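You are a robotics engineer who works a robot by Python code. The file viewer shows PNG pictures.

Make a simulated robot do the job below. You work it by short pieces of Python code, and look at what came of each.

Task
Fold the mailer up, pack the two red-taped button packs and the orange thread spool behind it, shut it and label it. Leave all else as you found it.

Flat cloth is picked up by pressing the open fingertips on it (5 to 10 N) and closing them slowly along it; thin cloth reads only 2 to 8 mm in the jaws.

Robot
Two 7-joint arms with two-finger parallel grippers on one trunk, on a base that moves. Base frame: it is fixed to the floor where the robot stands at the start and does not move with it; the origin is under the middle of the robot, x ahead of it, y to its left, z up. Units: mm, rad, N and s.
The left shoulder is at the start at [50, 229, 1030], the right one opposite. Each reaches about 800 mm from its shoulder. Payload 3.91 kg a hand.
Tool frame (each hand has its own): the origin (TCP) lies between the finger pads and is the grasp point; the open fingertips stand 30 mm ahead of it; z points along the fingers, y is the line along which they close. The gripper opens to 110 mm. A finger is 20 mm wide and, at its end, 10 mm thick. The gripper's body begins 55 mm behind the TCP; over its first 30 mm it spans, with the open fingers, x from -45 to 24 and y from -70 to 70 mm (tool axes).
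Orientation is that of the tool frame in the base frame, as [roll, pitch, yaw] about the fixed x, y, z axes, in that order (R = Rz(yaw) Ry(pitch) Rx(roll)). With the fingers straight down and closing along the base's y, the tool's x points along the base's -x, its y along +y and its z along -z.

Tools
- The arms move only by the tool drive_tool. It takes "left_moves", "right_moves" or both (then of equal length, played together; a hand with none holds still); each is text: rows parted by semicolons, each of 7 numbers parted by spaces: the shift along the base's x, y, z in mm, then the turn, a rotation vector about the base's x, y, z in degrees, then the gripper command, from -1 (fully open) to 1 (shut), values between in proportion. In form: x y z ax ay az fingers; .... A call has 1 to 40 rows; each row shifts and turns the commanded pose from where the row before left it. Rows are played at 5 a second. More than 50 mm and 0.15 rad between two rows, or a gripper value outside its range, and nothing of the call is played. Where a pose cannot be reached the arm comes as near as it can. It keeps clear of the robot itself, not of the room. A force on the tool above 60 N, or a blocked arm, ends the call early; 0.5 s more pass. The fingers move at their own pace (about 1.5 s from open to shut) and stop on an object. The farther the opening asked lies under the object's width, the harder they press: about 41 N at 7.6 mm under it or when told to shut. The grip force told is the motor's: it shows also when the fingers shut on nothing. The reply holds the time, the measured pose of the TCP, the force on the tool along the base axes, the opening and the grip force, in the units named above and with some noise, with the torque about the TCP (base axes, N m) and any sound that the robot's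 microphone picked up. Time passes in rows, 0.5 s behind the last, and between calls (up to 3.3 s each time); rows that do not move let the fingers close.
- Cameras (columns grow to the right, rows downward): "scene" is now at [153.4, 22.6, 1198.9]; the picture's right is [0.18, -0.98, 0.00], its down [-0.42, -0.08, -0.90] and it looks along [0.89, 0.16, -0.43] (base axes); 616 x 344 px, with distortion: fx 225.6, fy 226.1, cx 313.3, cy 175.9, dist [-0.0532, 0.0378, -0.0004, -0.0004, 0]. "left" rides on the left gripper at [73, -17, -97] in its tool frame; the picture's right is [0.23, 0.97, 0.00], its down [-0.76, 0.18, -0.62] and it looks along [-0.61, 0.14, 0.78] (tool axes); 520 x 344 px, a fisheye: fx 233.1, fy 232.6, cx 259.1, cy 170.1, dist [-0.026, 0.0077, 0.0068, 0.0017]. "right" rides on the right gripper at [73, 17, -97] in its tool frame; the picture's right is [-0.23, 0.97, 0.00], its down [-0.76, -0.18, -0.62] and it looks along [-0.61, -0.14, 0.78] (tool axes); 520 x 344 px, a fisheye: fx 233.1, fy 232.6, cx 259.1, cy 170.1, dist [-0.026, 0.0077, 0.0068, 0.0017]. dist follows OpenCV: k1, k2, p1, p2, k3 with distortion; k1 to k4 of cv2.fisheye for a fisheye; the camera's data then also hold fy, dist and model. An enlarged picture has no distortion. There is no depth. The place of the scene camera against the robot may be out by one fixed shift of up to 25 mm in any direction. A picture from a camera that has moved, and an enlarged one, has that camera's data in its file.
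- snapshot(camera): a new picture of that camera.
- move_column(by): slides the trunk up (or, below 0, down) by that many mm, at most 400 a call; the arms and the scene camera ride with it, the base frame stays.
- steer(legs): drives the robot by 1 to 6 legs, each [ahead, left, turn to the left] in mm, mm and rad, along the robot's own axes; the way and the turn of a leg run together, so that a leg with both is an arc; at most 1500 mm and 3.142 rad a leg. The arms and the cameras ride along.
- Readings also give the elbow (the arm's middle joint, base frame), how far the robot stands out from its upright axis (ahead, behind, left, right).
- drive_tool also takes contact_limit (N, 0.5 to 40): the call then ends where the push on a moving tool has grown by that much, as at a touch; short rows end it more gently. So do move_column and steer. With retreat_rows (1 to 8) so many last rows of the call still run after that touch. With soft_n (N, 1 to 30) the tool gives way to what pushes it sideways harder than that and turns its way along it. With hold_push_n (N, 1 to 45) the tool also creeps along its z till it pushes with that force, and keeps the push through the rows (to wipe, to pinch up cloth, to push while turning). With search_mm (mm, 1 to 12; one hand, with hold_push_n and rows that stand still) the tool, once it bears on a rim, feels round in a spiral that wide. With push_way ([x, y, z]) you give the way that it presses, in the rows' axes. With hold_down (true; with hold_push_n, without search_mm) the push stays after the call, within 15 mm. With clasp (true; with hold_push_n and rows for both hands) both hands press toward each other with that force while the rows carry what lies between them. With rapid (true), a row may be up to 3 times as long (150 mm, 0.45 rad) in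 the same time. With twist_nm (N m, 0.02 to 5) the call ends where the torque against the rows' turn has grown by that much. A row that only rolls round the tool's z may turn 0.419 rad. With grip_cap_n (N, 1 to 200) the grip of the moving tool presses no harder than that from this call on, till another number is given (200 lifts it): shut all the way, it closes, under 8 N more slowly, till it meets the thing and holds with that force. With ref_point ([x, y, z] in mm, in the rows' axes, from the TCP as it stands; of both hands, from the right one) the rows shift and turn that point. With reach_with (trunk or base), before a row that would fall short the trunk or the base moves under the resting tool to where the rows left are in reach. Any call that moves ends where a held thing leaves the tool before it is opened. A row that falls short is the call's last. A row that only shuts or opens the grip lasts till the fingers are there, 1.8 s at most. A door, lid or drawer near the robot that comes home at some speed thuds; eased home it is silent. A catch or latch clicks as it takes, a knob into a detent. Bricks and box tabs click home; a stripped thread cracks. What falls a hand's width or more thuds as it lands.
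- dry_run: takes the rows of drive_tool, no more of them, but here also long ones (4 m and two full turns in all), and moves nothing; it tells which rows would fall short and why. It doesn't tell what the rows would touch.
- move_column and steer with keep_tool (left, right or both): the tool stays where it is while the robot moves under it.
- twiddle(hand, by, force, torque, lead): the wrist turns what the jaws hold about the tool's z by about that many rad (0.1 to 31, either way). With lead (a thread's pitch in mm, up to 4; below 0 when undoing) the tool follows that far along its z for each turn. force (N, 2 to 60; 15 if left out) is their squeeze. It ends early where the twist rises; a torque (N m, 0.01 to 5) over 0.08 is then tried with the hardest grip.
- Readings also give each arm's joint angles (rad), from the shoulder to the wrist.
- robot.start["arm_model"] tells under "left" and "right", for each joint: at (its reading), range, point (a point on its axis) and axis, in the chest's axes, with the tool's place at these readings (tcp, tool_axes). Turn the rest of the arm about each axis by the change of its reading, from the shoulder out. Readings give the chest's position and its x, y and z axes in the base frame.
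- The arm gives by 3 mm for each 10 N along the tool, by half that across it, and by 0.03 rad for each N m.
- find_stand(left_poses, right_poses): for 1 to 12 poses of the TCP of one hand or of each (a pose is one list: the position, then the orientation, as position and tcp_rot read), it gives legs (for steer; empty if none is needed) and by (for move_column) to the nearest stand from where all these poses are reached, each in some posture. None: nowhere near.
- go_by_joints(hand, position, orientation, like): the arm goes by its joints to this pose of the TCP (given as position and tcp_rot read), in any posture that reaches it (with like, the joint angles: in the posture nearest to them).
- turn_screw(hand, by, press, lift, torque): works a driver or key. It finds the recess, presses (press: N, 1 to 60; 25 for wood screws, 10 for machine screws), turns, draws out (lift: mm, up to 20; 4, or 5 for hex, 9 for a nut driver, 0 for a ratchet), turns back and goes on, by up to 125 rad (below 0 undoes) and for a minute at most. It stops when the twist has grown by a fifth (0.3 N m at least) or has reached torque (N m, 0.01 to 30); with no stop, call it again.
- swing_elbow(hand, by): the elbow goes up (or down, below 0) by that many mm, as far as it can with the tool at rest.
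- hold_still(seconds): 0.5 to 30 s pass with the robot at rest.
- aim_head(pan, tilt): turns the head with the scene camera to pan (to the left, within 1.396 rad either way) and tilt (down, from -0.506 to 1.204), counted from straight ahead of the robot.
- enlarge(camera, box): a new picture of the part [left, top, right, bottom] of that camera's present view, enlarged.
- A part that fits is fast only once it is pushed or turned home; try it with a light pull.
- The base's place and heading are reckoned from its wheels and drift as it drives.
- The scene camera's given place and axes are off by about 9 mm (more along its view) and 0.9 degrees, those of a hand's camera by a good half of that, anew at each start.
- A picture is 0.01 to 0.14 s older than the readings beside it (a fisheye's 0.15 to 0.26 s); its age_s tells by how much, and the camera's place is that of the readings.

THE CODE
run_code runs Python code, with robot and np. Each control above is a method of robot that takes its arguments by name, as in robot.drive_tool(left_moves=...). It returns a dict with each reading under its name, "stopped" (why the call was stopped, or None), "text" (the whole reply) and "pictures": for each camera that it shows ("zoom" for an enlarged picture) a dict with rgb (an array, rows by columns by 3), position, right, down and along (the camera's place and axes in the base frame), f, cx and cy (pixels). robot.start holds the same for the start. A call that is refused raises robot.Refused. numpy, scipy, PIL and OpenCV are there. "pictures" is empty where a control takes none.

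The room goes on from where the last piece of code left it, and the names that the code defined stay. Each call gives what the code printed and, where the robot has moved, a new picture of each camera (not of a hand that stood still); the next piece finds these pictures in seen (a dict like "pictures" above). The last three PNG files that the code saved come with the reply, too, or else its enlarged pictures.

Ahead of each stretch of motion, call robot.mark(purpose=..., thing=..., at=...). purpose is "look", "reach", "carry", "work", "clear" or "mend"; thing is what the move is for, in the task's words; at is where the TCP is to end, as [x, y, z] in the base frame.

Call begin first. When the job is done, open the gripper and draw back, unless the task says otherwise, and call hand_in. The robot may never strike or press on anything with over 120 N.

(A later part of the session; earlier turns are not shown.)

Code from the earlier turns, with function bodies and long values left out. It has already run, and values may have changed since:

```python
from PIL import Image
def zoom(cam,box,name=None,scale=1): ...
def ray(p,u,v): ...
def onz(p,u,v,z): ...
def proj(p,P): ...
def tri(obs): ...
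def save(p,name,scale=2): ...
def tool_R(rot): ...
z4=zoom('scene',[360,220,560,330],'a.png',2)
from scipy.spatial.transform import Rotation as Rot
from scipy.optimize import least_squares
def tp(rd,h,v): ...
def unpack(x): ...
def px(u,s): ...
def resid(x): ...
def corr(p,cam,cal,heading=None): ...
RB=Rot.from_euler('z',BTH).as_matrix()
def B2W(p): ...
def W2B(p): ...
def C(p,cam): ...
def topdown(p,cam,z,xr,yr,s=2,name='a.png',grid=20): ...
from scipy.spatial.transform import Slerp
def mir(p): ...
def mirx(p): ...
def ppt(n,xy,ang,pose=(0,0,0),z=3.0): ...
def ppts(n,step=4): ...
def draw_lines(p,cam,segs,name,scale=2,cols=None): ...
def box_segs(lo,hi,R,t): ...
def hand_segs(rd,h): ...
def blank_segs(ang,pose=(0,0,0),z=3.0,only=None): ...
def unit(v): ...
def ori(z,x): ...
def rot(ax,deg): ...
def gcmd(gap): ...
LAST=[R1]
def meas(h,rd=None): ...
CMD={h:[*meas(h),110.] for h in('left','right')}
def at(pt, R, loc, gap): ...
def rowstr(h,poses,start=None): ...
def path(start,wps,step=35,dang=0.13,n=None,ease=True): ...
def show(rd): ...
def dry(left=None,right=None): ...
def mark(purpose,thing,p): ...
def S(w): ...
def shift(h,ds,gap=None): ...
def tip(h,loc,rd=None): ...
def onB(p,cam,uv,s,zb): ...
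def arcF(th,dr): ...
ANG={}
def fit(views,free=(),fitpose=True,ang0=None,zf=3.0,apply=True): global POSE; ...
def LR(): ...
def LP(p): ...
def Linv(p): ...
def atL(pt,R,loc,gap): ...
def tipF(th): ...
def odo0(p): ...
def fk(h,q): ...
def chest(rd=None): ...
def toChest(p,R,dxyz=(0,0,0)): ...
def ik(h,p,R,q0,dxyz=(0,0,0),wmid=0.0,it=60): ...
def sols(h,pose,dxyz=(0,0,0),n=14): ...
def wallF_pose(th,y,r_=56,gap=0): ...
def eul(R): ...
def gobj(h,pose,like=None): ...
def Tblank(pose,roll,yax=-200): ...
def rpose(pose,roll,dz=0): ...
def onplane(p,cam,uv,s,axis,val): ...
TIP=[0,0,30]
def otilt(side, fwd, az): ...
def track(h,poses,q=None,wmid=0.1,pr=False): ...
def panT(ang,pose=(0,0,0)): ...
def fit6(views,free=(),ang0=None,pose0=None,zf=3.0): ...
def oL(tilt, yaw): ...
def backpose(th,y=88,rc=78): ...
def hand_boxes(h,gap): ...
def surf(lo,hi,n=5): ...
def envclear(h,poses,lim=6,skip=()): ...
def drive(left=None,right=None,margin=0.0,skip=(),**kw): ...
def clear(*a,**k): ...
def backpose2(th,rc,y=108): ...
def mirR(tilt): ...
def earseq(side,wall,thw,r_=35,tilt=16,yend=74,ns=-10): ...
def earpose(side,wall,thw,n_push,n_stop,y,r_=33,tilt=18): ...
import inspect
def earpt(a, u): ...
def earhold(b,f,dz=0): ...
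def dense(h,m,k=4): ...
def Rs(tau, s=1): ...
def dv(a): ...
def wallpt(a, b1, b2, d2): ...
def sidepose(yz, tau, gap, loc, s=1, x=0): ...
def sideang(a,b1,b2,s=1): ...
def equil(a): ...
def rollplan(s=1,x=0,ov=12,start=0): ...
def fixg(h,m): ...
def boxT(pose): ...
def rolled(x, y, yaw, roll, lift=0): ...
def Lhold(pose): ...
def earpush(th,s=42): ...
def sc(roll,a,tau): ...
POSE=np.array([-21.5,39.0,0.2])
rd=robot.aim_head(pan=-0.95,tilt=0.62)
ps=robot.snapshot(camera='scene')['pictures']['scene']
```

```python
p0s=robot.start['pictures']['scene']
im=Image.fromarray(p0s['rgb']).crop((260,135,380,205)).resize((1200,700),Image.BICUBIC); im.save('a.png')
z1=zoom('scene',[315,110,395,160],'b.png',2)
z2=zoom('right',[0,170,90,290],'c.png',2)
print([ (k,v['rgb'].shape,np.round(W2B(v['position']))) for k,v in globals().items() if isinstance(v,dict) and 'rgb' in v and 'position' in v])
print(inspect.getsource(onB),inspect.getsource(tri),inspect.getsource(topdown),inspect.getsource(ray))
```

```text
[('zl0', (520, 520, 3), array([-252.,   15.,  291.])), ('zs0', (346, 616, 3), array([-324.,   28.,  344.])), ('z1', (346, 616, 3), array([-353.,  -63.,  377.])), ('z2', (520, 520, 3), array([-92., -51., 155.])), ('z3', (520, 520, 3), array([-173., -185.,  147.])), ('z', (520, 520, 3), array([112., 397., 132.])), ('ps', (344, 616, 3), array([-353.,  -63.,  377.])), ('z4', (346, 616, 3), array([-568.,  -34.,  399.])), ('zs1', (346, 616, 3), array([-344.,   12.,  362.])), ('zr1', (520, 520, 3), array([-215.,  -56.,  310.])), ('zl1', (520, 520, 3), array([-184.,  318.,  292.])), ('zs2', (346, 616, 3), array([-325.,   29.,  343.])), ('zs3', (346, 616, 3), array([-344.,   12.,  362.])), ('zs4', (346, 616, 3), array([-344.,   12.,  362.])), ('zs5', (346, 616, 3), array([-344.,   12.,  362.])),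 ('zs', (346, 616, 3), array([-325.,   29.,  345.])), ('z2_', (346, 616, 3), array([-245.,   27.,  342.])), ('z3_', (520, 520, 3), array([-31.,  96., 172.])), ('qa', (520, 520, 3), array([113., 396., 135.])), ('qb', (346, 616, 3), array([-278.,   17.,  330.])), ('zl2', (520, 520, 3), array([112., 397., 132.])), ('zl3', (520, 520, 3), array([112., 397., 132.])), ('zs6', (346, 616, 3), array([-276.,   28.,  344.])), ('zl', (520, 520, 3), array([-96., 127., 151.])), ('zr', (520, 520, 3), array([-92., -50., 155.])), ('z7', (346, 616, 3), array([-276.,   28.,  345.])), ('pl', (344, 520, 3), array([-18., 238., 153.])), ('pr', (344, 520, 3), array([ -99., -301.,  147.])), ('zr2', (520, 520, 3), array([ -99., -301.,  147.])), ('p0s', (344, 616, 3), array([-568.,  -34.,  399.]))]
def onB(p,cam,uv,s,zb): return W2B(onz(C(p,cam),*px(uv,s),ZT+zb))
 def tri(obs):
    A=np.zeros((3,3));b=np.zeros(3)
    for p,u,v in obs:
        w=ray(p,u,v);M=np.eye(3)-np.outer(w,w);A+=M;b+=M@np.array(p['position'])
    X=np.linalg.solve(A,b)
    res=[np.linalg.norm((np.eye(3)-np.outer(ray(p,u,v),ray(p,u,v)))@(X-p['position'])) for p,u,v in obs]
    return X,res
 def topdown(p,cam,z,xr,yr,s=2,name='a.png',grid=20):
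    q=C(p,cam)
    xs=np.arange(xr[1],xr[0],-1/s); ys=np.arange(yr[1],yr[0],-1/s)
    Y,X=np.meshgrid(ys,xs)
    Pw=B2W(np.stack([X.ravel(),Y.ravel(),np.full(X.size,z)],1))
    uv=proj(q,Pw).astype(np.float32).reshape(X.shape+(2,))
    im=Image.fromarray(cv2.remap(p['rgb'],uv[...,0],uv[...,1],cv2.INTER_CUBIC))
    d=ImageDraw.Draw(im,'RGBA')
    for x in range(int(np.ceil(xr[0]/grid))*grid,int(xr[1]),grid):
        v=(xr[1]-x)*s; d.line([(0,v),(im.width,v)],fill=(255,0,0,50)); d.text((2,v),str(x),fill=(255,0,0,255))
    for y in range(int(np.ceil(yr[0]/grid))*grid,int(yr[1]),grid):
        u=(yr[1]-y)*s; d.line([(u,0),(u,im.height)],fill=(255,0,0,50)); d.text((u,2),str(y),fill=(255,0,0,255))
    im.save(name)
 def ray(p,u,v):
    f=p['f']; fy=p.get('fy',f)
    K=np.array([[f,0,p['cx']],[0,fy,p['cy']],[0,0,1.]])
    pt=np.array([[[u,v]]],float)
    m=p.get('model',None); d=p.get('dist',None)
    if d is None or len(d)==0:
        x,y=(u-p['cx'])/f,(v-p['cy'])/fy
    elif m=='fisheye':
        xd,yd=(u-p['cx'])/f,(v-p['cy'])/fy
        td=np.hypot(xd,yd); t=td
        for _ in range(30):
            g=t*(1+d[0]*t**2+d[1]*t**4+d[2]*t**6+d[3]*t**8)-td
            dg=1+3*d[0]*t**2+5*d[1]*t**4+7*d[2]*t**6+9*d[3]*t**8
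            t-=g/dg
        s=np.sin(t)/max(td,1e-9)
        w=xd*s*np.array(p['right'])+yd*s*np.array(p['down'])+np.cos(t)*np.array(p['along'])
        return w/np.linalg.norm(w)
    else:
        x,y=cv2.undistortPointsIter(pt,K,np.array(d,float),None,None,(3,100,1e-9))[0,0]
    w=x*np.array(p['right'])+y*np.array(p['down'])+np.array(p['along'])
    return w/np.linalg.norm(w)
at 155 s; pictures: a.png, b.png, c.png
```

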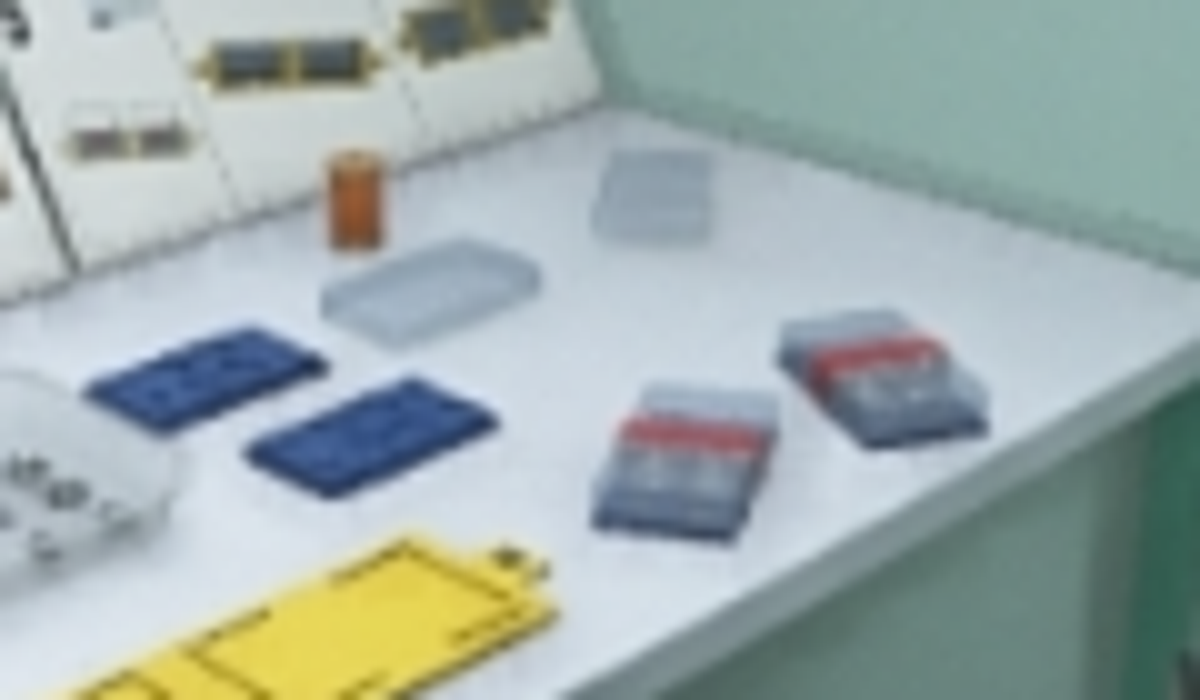

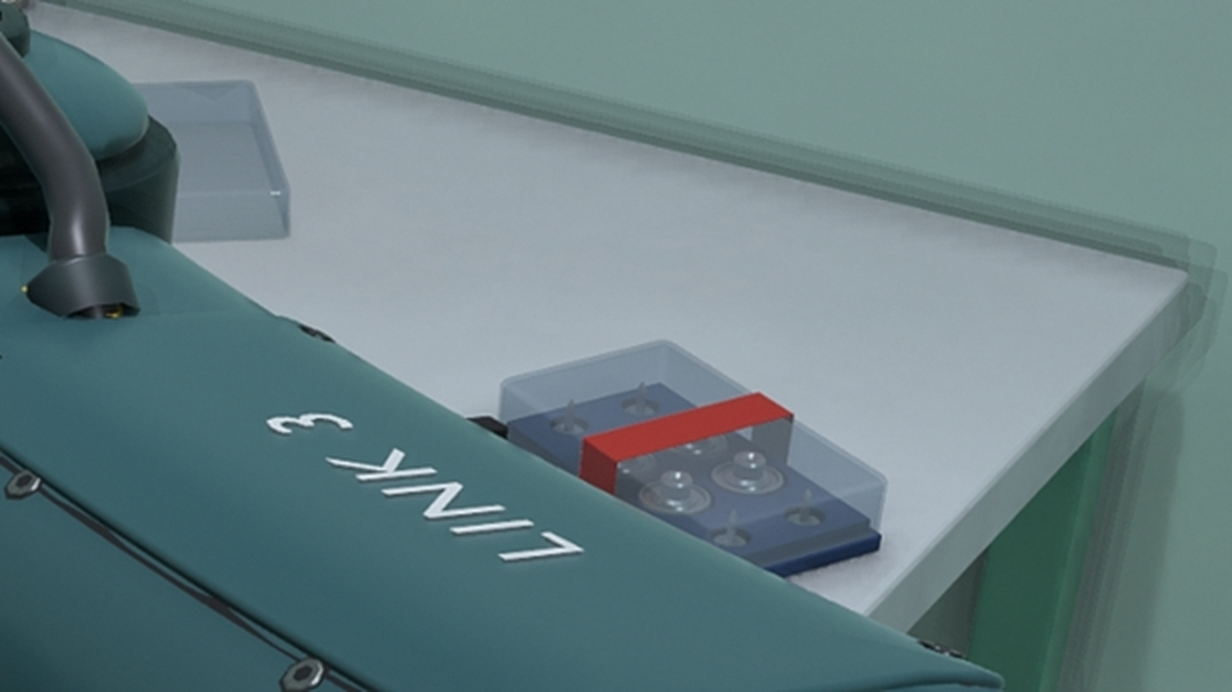

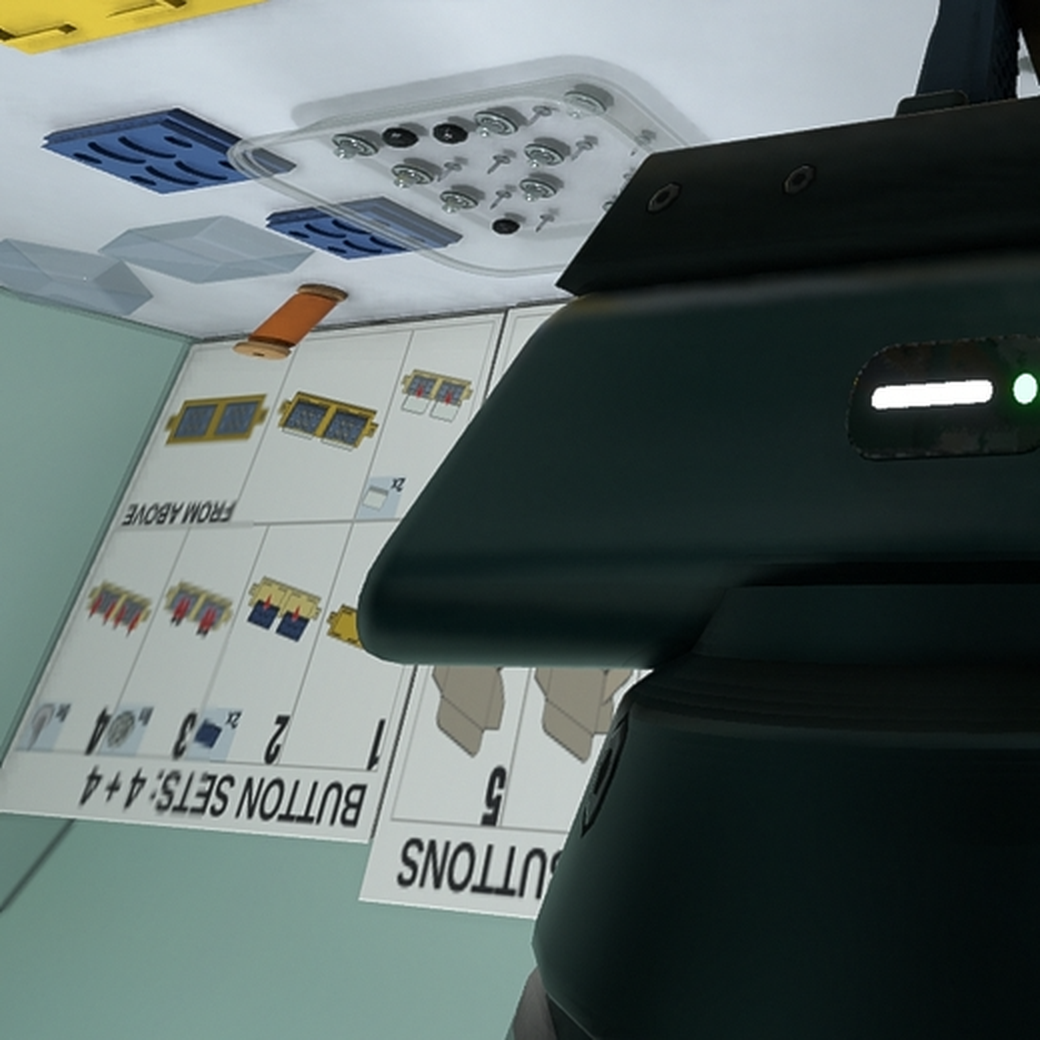

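```python
Image.fromarray(z4['rgb']).resize((1232,692),Image.LANCZOS).save('a.png')
# far pack in z1
b=onB(z1,'scene',(881,546),2,0); print('bottom front-right',b.round(1))
for h in(18,20,22,24,26):
    print(h,[onB(z1,'scene',uv,2,h).round(1)[:2].tolist() for uv in((887,478),(665,339),(499,381))])
print('bench corner',onB(z1,'scene',(1188,272),2,0).round(1), onB(z1,'scene',(865,615),2,0).round(1))
f=lambda u,v:(260+u/10-0.5,135+v/10-0.5)
for nm,pts,h in(('near bottom',[(592,527),(738,542)],0),('near top',[(648,380),(780,392)],22),('far bottom',[(865,449),(990,434)],0),('far top',[(780,322),(892,307)],22),('spool',[(356,246)],0)):
    print(nm,[onB(p0s,'scene',f(*uv),1,h).round(1)[:2].tolist() for uv in pts])
print('spool',onB(z2,'right',(323,293),2,0).round(1))
```

```text
bottom front-right [-134.  -729.1    0. ]
18 [[-132.8, -728.8], [-55.9, -768.0], [-32.6, -722.2]]
20 [[-134.0, -725.0], [-57.6, -764.0], [-34.4, -718.5]]
22 [[-135.3, -721.2], [-59.3, -760.0], [-36.2, -714.8]]
24 [[-136.5, -717.5], [-61.0, -756.0], [-38.1, -711.1]]
26 [[-137.8, -713.7], [-62.7, -752.0], [-39.9, -707.3]]
bench corner [-141.7 -926.8    0. ] [-144.1 -696.1    0. ]
near bottom [[-73.5, -567.4], [-118.2, -595.4]]
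near top [[-35.0, -638.8], [-78.5, -665.8]]
far bottom [[-105.3, -685.7], [-132.2, -730.0]]
far top [[-35.6, -718.0], [-58.9, -762.6]]
spool [[196.6, -689.9]]
spool [ 191.8 -690.6    0. ]
at 155 s; pictures: a.png
```

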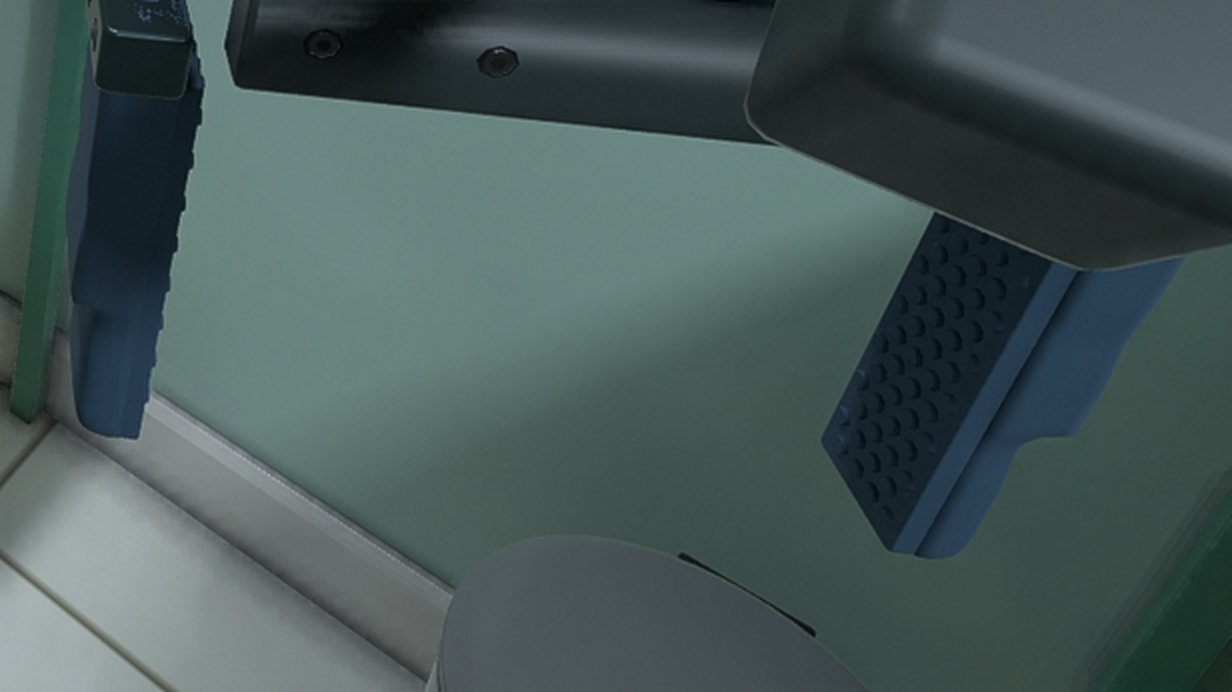

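```python
def Rdown(az,tilt=0):  # fingers down, camera at azimuth az (deg); tilt>0 leans the wrist toward the camera side
    c=np.array([np.cos(np.radians(az)),np.sin(np.radians(az)),0]); t=np.radians(tilt)
    return ori(-c*np.sin(t)+np.array([0,0,-1])*np.cos(t),c)
PK=[(-75,-618,-61),(-84,-724,-27)]
pL,RL_=meas('left'); pR,RR=meas('right')
WL=atL([74,182,150],oL(25,0),TIP,26)
sl=Slerp([0,1],Rot.from_matrix([CMD['left'][1],WL[1]]))
l0=[[pL+[0,0,0],CMD['left'][1],22],[pL+[0,0,4],CMD['left'][1],26]]
l1=[pL+[0,3,58],sl(0.03).as_matrix(),26]
l2=at([-12,205,125],sl(0.45).as_matrix(),TIP,26)
l3=at([30,228,146],sl(0.85).as_matrix(),TIP,26)
r0=[[pR+[-1,0,-1],CMD['right'][1],22],[pR+[-1,0,4],CMD['right'][1],26]]
HR=at([PK[0][0],PK[0][1]+140,75],Rdown(180+PK[0][2]),TIP,76)
sr=Slerp([0,1],Rot.from_matrix([CMD['right'][1],HR[1]]))
r1=[pR+[-1,-3,52],CMD['right'][1],26]
r2=at([-35,-170,105],sr(0.3).as_matrix(),TIP,50)
mL=path(l0[-1],[l1,l2,l3,WL],step=38,dang=0.14); n=len(mL)
mR=path(r0[-1],[r1,r2,HR],n=n)
mL=l0+mL; mR=fixg('right',r0+mR)
print(n,max(np.linalg.norm(b[0]-a[0]) for a,b in zip(mR,mR[1:])))
print(clear('left',dense('left',mL)[4:],ANG,POSE)); print(clear('right',dense('right',mR)[4:],ANG,POSE))
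print(envclear('left',mL),envclear('right',mR))
for h,m in(('left',mL),('right',mR)):
    tr=track(h,m); print([(round(t[1]),round(float(t[3]),2)) for t in tr],tr[-1][0].round(2))
dry(left=mL,right=mR)
```

```text
18 34.28318473309662
[(6.1, ('f-', 'iL'), 0), (6.1, ('f-u', 'iL'), 0), (6.1, ('f-u', 'tL'), 0), (6.5, ('f-', 'tL'), 9), (6.9, ('f+', 'oL'), 0), (6.9, ('f+u', 'oL'), 0), (6.9, ('f+u', 'tL'), 0)]
[(6.0, ('f+', 'iR'), 10), (6.0, ('f+', 'tR'), 10), (6.0, ('f+u', 'iR'), 0), (6.0, ('f+u', 'tR'), 0), (7.0, ('f-', 'oR'), 0), (7.0, ('f-u', 'oR'), 0), (7.0, ('f-u', 'tR'), 0)]
[] []
[(0, 0.31), (0, 0.36), (0, 0.37), (0, 0.36), (0, 0.37), (0, 0.39), (0, 0.4), (0, 0.4), (0, 0.4), (0, 0.41), (0, 0.41), (0, 0.42), (0, 0.44), (0, 0.45), (0, 0.47), (0, 0.5), (0, 0.49), (0, 0.48), (0, 0.48), (0, 0.5)] [ 1.19  0.98 -0.96  1.47  2.36 -1.34  1.98]
[(0, 0.34), (0, 0.39), (0, 0.41), (0, 0.39), (0, 0.4), (0, 0.4), (0, 0.39), (0, 0.38), (0, 0.37), (0, 0.35), (0, 0.33), (0, 0.3), (0, 0.28), (0, 0.26), (0, 0.24), (0, 0.23), (0, 0.22), (0, 0.22), (0, 0.23), (0, 0.24)] [ 1.76  1.53 -1.56  1.68 -1.54  1.77 -1.92]
every row is in reach
at 155 s; pictures: scene
```

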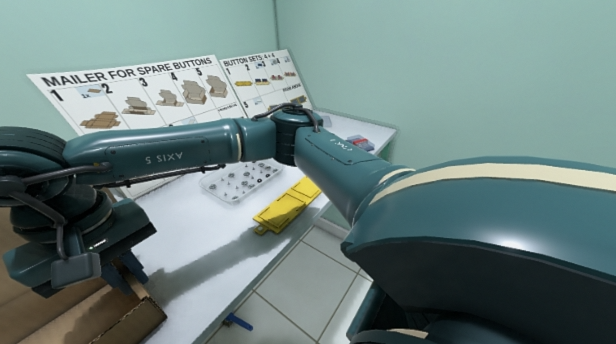

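```python
print('bin',[onB(p0s,'scene',(440,325),1,z).round() for z in(-400,-500,-600)])
mark('clear','side walls of the mailer',HR[0])
rd=drive(left=mL,right=mR,grip_cap_n=200)
mark('look','button packs, thread spool and mailer',HR[0])
rd=robot.aim_head(pan=-0.32,tilt=0.78); LAST[0]=rd
zs=zoom('scene',[100,100,330,260])
draw_lines(zs,'scene',blank_segs(ANG,POSE),'a.png',2)
```

```text
bin [array([-542., -679., -400.]), array([-539., -759., -500.]), array([-536., -839., -600.])]
t=160.0 stopped=None
left p=[ 52.4 249.4 161.9] err=[ 0.6  1.  -0.8] aerr=[-0.3  0.  -0.1] gap=25.9 gf=0.0 F=[ 0.2 -0.3 -0.3] T=[ 0.05 -0.02  0.01] q=[ 1.26  1.01 -1.06  1.47  2.42 -1.32  1.94]
right p=[ -74.  -476.8  104.9] err=[ 1.   1.2 -0.1] aerr=[ 0.  -0.2  0.2] gap=76.1 gf=0.1 F=[-0.4 -0.4 -0.6] T=[-0.04 -0.01  0.  ] q=[ 1.51  1.52 -1.29  1.68 -1.55  1.78 -1.92]
left joints allow a turn about the tool's z of: [5.236, -1.222]
right joints allow a turn about the tool's z of: [4.887, -1.047]
stops so far: 2, the hardest at 63 N
chest z 1025.8
at 161 s; pictures: scene, right, left, a.png
```

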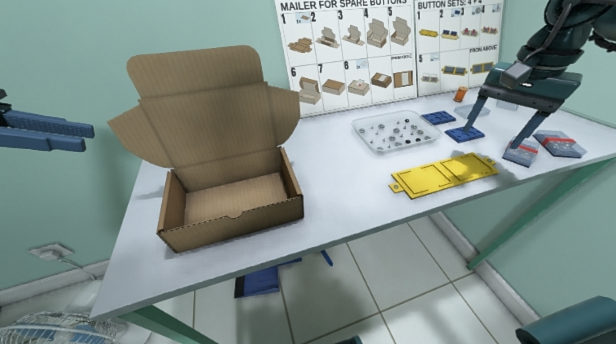

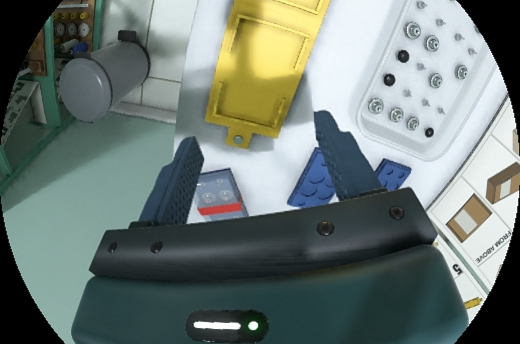

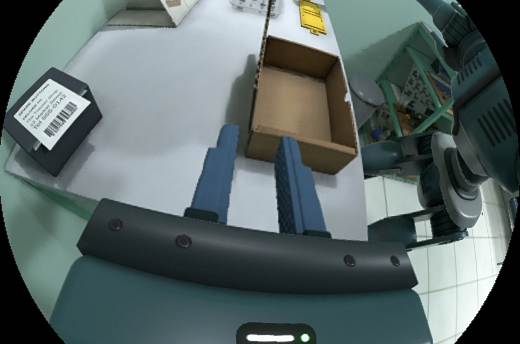

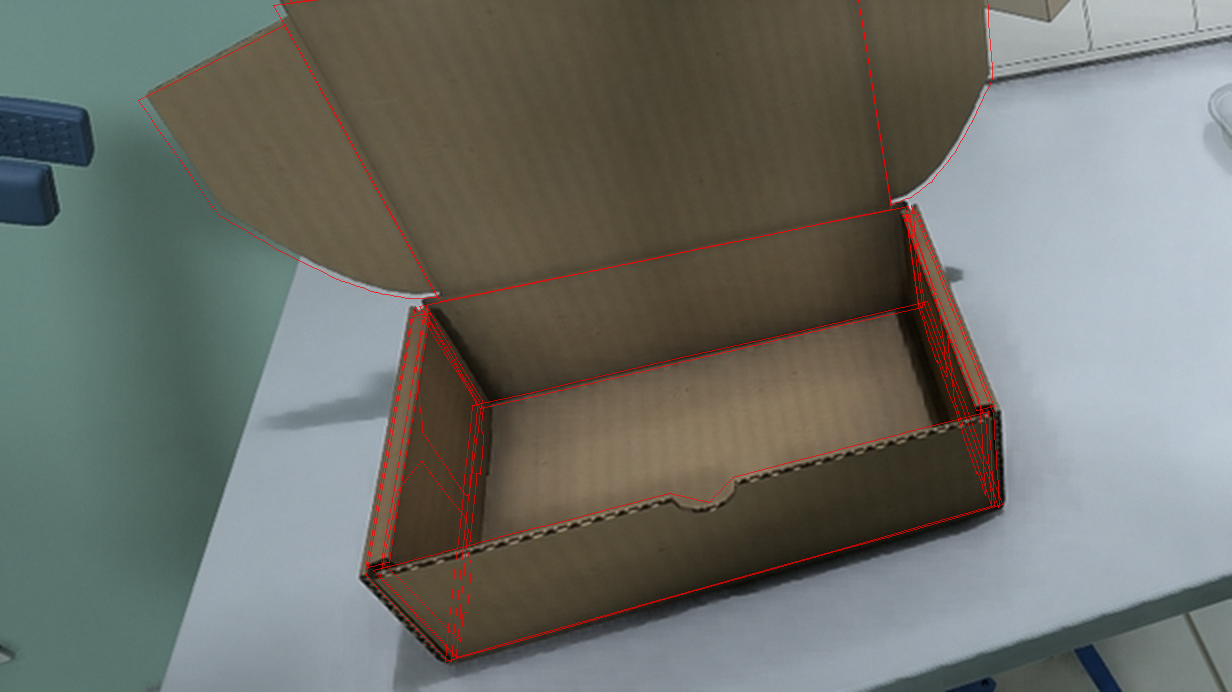

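```python
zp=zoom('scene',[490,120,600,180],'a.png',2)
zq=zoom('scene',[425,75,505,130],'b.png',2)
zh=zoom('scene',[290,50,425,125],'c.png',2)
```

```text
at 161 s; pictures: a.png, b.png, c.png
```

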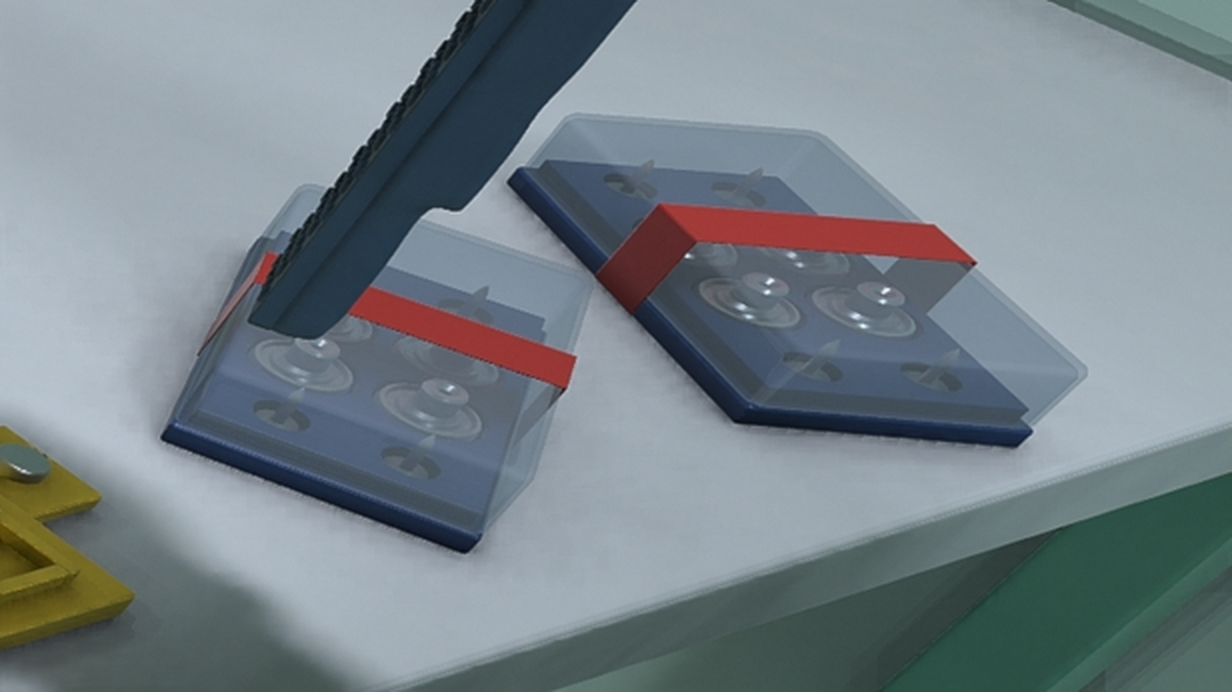

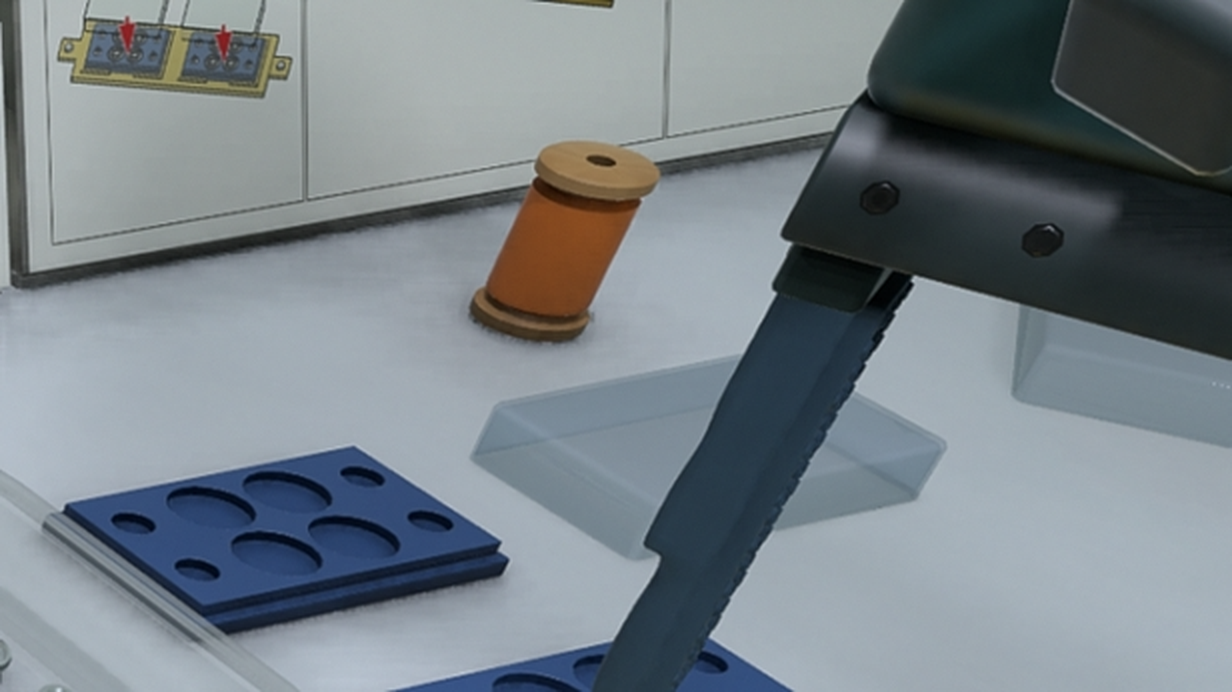

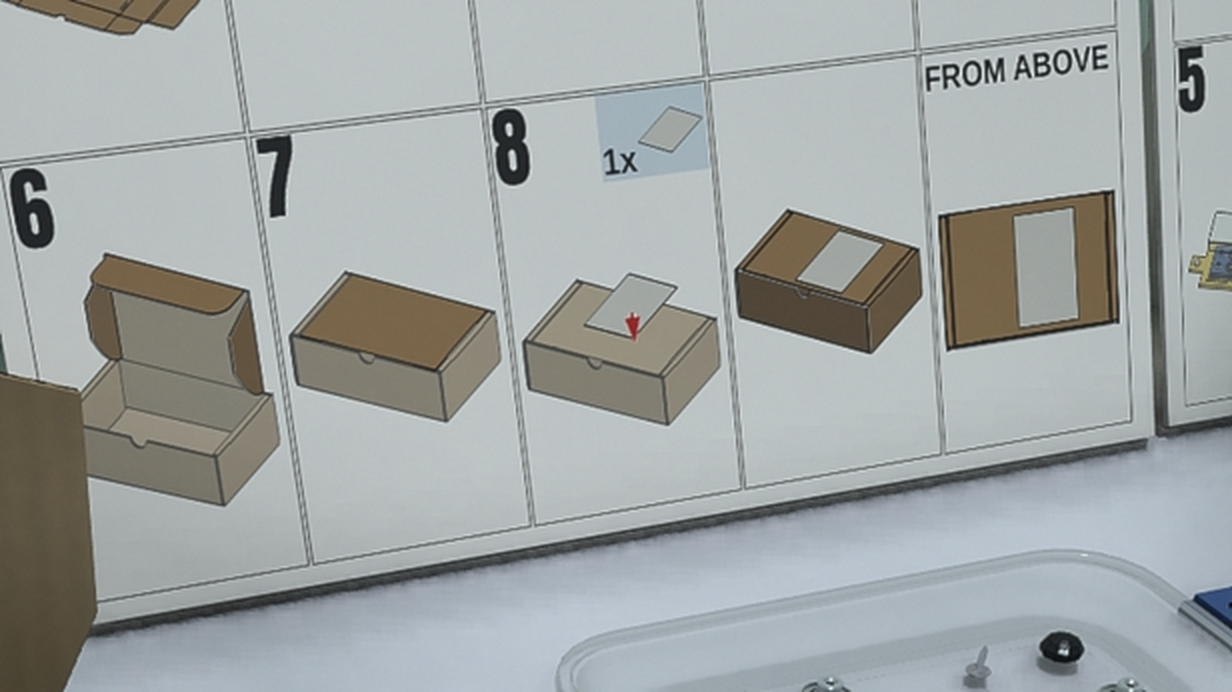

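```python
def fitpack(views,x0,dims=None):
    def res(x):
        L,W,H=x[3:] if dims is None else dims; o=[]
        for p,cam,s,d in views:
            q=C(p,cam)
            for (a,b,c),uv in d.items():
                X=B2W(rot([0,0,1],x[2])@np.array([a*L/2,b*W/2,c*H])+[x[0],x[1],0])
                o.append((proj(q,X)[0]-px(uv,s))*((X-q['position'])@q['along'])/q['f'])
        return np.concatenate(o)
    so=least_squares(res,np.r_[x0,[88,53,20]] if dims is None else np.array(x0,float)); print(so.x.round(1),np.abs(so.fun).max().round(1)); return so.x
f2=fitpack([(zp,'scene',2,{(-1,1,0):(735,423),(-1,-1,0):(1020,447),(1,1,0):(506,183),(1,1,1):(572,112),(1,-1,1):(820,129),(-1,-1,1):(1090,370)}),(z1,'scene',2,{(-1,-1,0):(881,547),(-1,-1,1):(889,478),(1,-1,1):(665,337),(1,1,1):(497,381)})],PK[1])
f1=fitpack([(zp,'scene',2,{(-1,1,0):(160,439),(-1,-1,0):(468,555),(1,1,1):(300,181),(1,-1,1):(597,275)})],PK[0],dims=f2[3:])
qq=C(zq,'scene')
for h in(40,44,48,52):
    t=onB(zq,'scene',(600,161),2,h); print(h,t.round(1),np.linalg.norm(onB(zq,'scene',(538,158),2,h)-onB(zq,'scene',(661,170),2,h)).round(1))
print('base',(0.5*(onB(zq,'scene',(470,310),2,0)+onB(zq,'scene',(586,326),2,0))).round(1),onB(zq,'scene',(530,341),2,0).round(1))
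X,r_=tri([(C(zq,'scene'),*px((600,161),2)),(C(z2,'right'),*px((259,352),2))]); print(W2B(X).round(1),np.round(r_,1))
print('clear lid',[onB(zq,'scene',uv,2,0).round()[:2].tolist() for uv in((470,457),(636,560),(918,499))],'sheet',[onB(zq,'scene',uv,2,0).round()[:2].tolist() for uv in((20,288),(830,140))])
```

```text
[ -84.1 -722.9  -26.9   86.5   51.6   19.2] 1.2
[ -78.8 -613.5  -60.5] 0.6
40 [ 196.2 -691.1   40. ] 28.7
44 [ 189.4 -682.1   44. ] 28.3
48 [ 182.6 -673.2   48. ] 27.9
52 [ 175.8 -664.2   52. ] 27.5
base [ 192.7 -687.5    0. ] [ 182.1 -678.2    0. ]
[ 189.2 -683.8   41.9] [1.9 1.9]
clear lid [[138.0, -619.0], [87.0, -619.0], [87.0, -705.0]] sheet [[251.0, -572.0], [254.0, -855.0]]
at 161 s; pictures: none, as the robot has not moved
```

```python
PK=[tuple(f1[:3]),tuple(f2[:3])]; PD=f2[3:]; SP=np.array([192.,-686.])
mark('reach','near red-taped button pack',np.array([PK[0][0],PK[0][1],105]))
rd=robot.steer(legs=[[0,-138,0]],keep_tool='left'); LAST[0]=rd
for h in('left','right'): CMD[h][:2]=meas(h)
show(rd); print(W2B([*rd['robot x, y, heading'][:2],800]),rd['robot x, y, heading'][2])
zr=zoom('right',[150,60,370,240])
def packsegs(pk,z=0):
    return box_segs(np.array([-PD[0]/2,-PD[1]/2,0]),np.array([PD[0]/2,PD[1]/2,PD[2]]),RB@rot([0,0,1],pk[2]),B2W([pk[0],pk[1],z]))
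draw_lines(zr,'right',packsegs(PK[0])+packsegs(PK[1]),'a.png',2)
zs=zoom('scene',[80,70,290,260])
draw_lines(zs,'scene',blank_segs(ANG,POSE),'b.png',2)
```

```text
t=164.8 stopped=None
left p=[ 49.6 254.  163.1] err=[0. 0. 0.] aerr=[0. 0. 0.] gap=25.9 gf=0.1 F=[0.7 0.4 0.4] T=[ 0.03 -0.01  0.01] q=[ 1.27  1.08 -1.01  1.1   2.46 -1.68  1.72]
right p=[ -71.5 -611.   103.8] err=[0. 0. 0.] aerr=[0. 0. 0.] gap=76.1 gf=0.1 F=[ 0.2 -0.2 -0.5] T=[-0.02 -0.02  0.01] q=[ 1.5   1.52 -1.3   1.68 -1.55  1.77 -1.92]
stops so far: 2, the hardest at 63 N
chest z 1029.9
[-453.27982164 -102.20453295    0.        ] 0.968
at 165 s; pictures: scene, right, left, a.png, b.png
```

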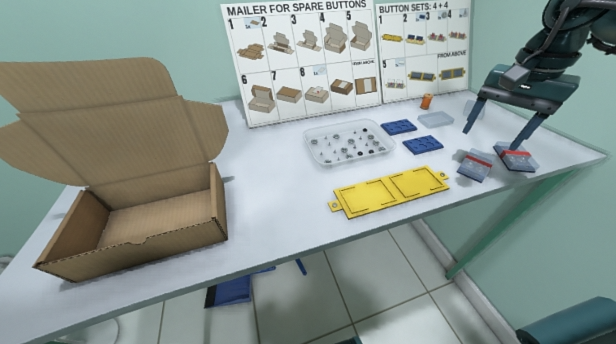

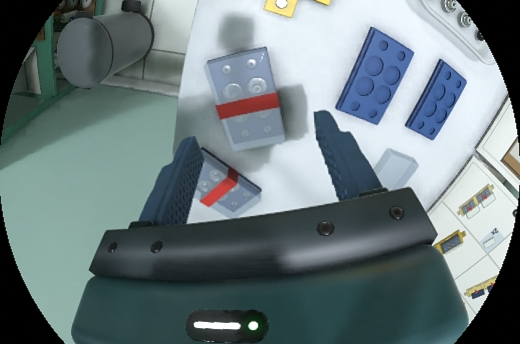

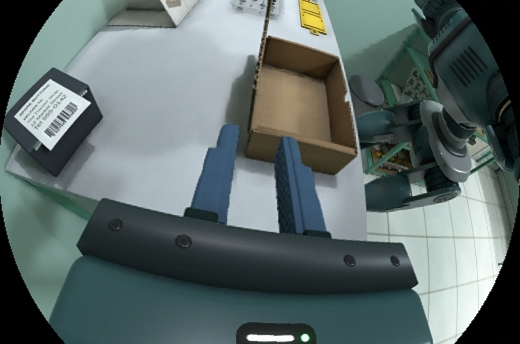

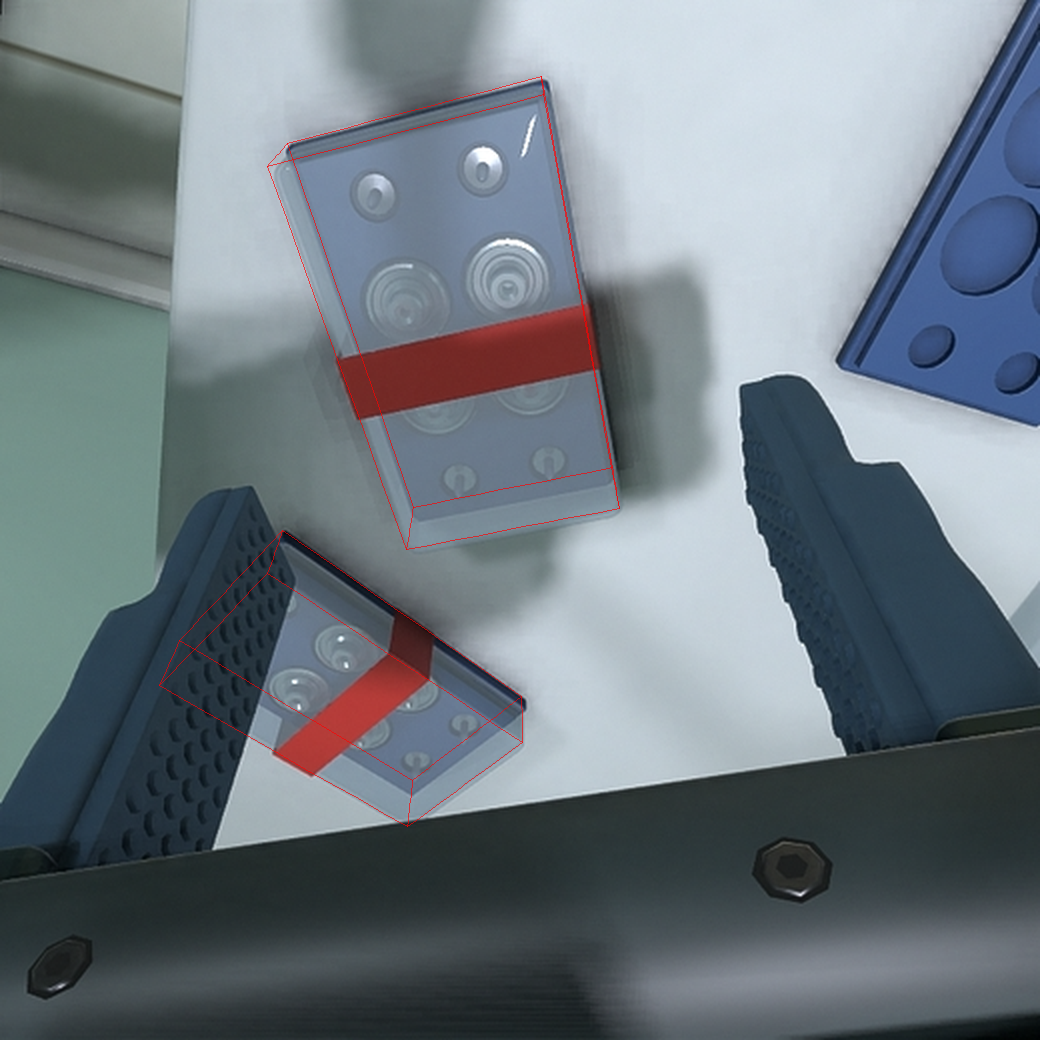

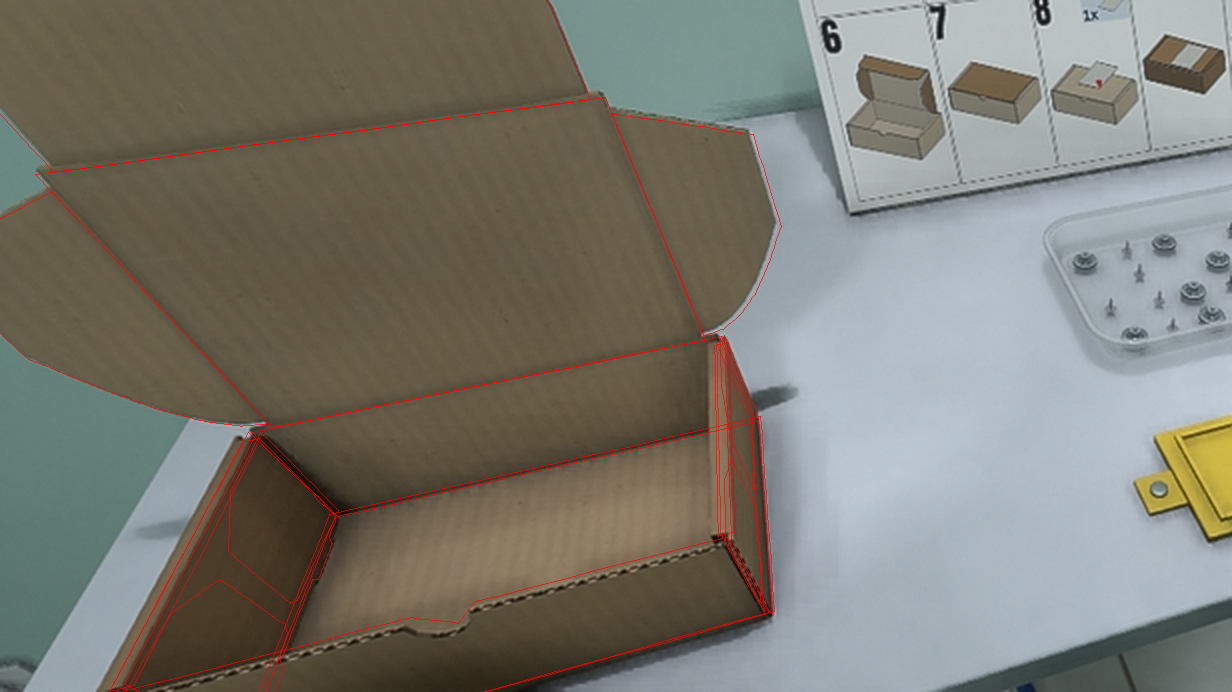

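```python
zl=zoom('left',[225,20,385,190])
draw_lines(zl,'left',blank_segs(ANG,POSE,only=['oL','tL','oR','tR','F','B','dL','lid']),'a.png',2)
zs=zoom('scene',[20,140,250,300])
draw_lines(zs,'scene',blank_segs(ANG,POSE,only=['oL','tL','oR','tR','F','B','dL','lid']),'b.png',2)
```

```text
at 165 s; pictures: a.png, b.png
```

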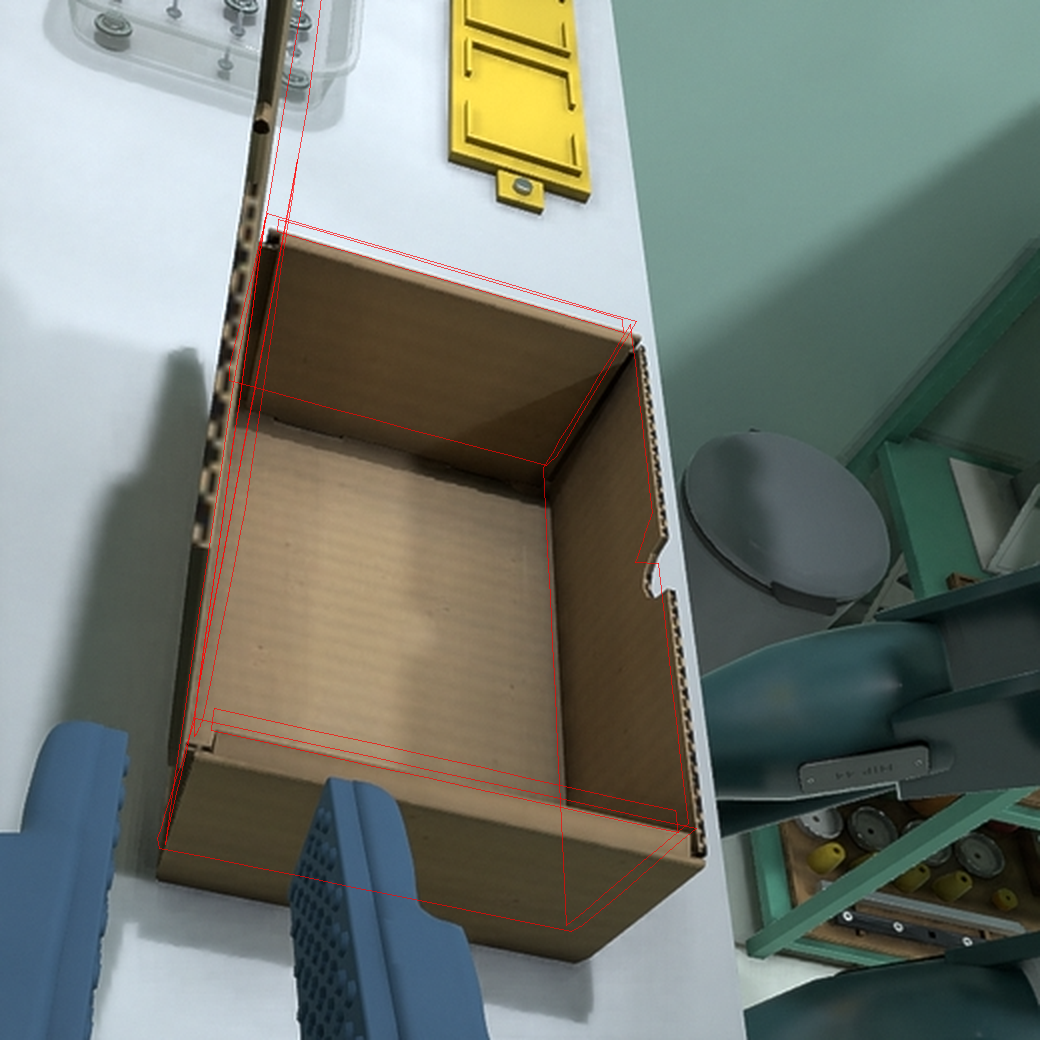

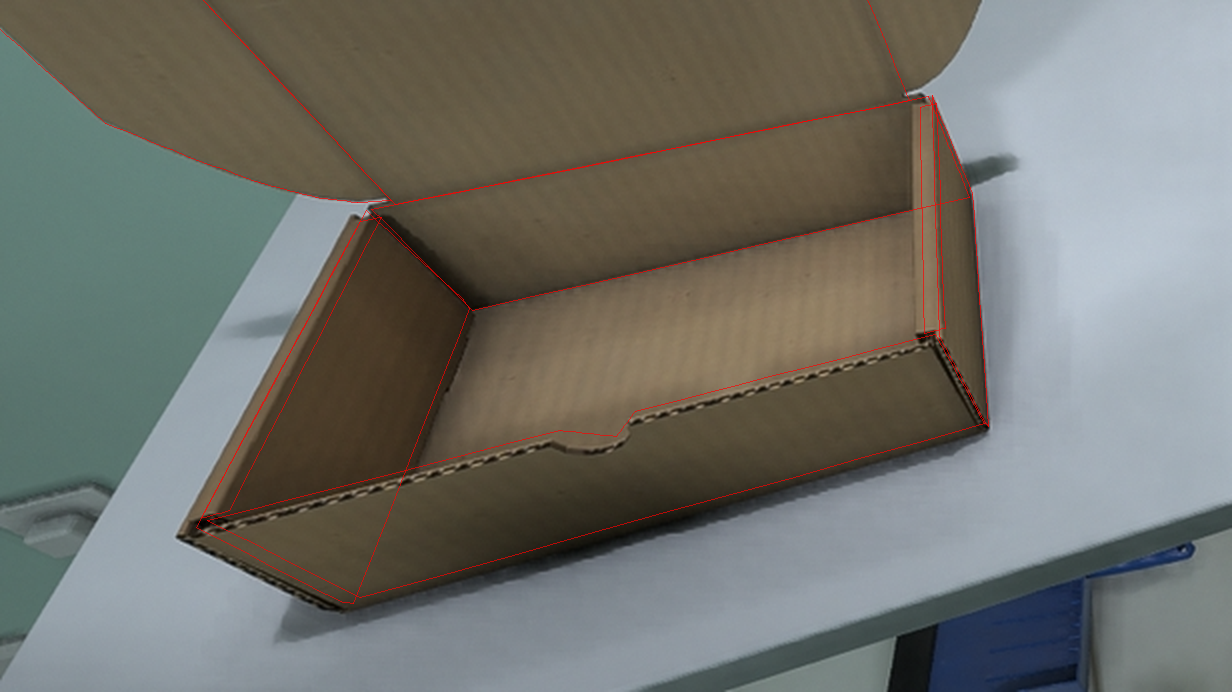

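```python
FS={('oL',-67.4,171,0):(178,536),('F',-128.5,11,1.5):(552,442),('F',-128.5,-11,1.5):(630,421),('F',-128.5,-105,1.5):(934,344),('oR',-66,-108,0):(990,428),('oL',-66,108,0):(338,612),('oL',67.4,171,0):(352,216),('oR',67.4,-171,0):(934,97),('base',64.5,99.5,3):(473,310),'dL1':(104,121)}
a_,p_=fit([(zs,'scene',2,FS)],free=('F','B','oL','oR'),apply=False)
FL={('oL',-67.4,171,0):(704,864),('oL',-66,108,0):(580,963),('oL',66,108,0):(157,879),('oL',67.4,171,0):(190,755),('F',-128.5,11,1.5):(672,594),('F',-128.5,-11,1.5):(663,541),('oR',-67.4,-171,0):(641,336),('oR',67.4,-171,0):(269,229),('base',-64.5,-99.5,3):(551,507)}
a2,p2=fit6([(zl,'left',2,FL)],free=('F','oL','oR'))
```

```text
pose [-22.84  40.97   0.55] {'F': 88.3, 'B': 84.5, 'oL': 91.0, 'oR': 89.9} res {"('oL', -67.4, 171, 0)": 0.5, "('F', -128.5, 11, 1.5)": 0.1, "('F', -128.5, -11, 1.5)": 0.6, "('F', -128.5, -105, 1.5)": 1.2, "('oR', -66, -108, 0)": 1.1, "('oL', -66, 108, 0)": 1.0, "('oL', 67.4, 171, 0)": 0.3, "('oR', 67.4, -171, 0)": 0.4, "('base', 64.5, 99.5, 3)": 1.8, 'dL1': 0.6}
pose x y yaw z roll pitch [-24.   48.4  -0.8  -2.3   1.7   0.7] {'F': 88.0, 'oL': 88.9, 'oR': 83.1} res {"('oL', -67.4, 171, 0)": 0.7, "('oL', -66, 108, 0)": 1.5, "('oL', 66, 108, 0)": 0.5, "('oL', 67.4, 171, 0)": 0.7, "('F', -128.5, 11, 1.5)": 1.0, "('F', -128.5, -11, 1.5)": 0.6, "('oR', -67.4, -171, 0)": 1.5, "('oR', 67.4, -171, 0)": 1.8, "('base', -64.5, -99.5, 3)": 1.3}
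at 165 s; pictures: none, as the robot has not moved
```

```python
ANG.update({'F':88.3,'B':85.8}); POSE=np.array([-22.8,41.0,0.5])
def pickpose(pk,z,gap): return at([pk[0],pk[1],z],Rdown(180+pk[2]),TIP,gap)
pk=(PK[0][0]+0.3,PK[0][1]-0.3,PK[0][2])
m=path(CMD['right'],[pickpose(pk,38,68),pickpose(pk,4.5,66)],n=5)
m=fixg('right',m)
drive(right=m+shift_of(m[-1]) if False else m,quiet=True)
rd=drive(right=[[m[-1][0],m[-1][1],0]],grip_cap_n=15)
G1=tip('right',TIP); print(G1)
```

```text
t=168.0 stopped=None
left p=[ 49.6 253.6 163.4] err=[ 0.1 -0.4  0.3] aerr=[0. 0. 0.] gap=25.9 gf=0.0 F=[-0.2  0.3  0.6] T=[0.02 0.   0.04] q=[ 1.27  1.07 -1.01  1.1   2.46 -1.68  1.73]
right p=[ -79.  -614.9   35. ] err=[-0.5 -1.1  0.5] aerr=[ 0.  -0.1 -0.2] gap=52.3 gf=12.4 F=[-0.2  0.1  0. ] T=[0.   0.   0.01] q=[ 1.37  1.57 -1.38  1.72 -1.57  1.55 -1.93]
left_mean force: [-0.21, 0.05, -0.07]
right_mean force: [0.08, -0.14, -0.16]
right joints allow a turn about the tool's z of: [4.887, -1.047]
stops so far: 2, the hardest at 63 N
chest z 1029.9
[ -78.98007523 -614.8984727     5.00003805]
at 168 s; pictures: scene, right
```

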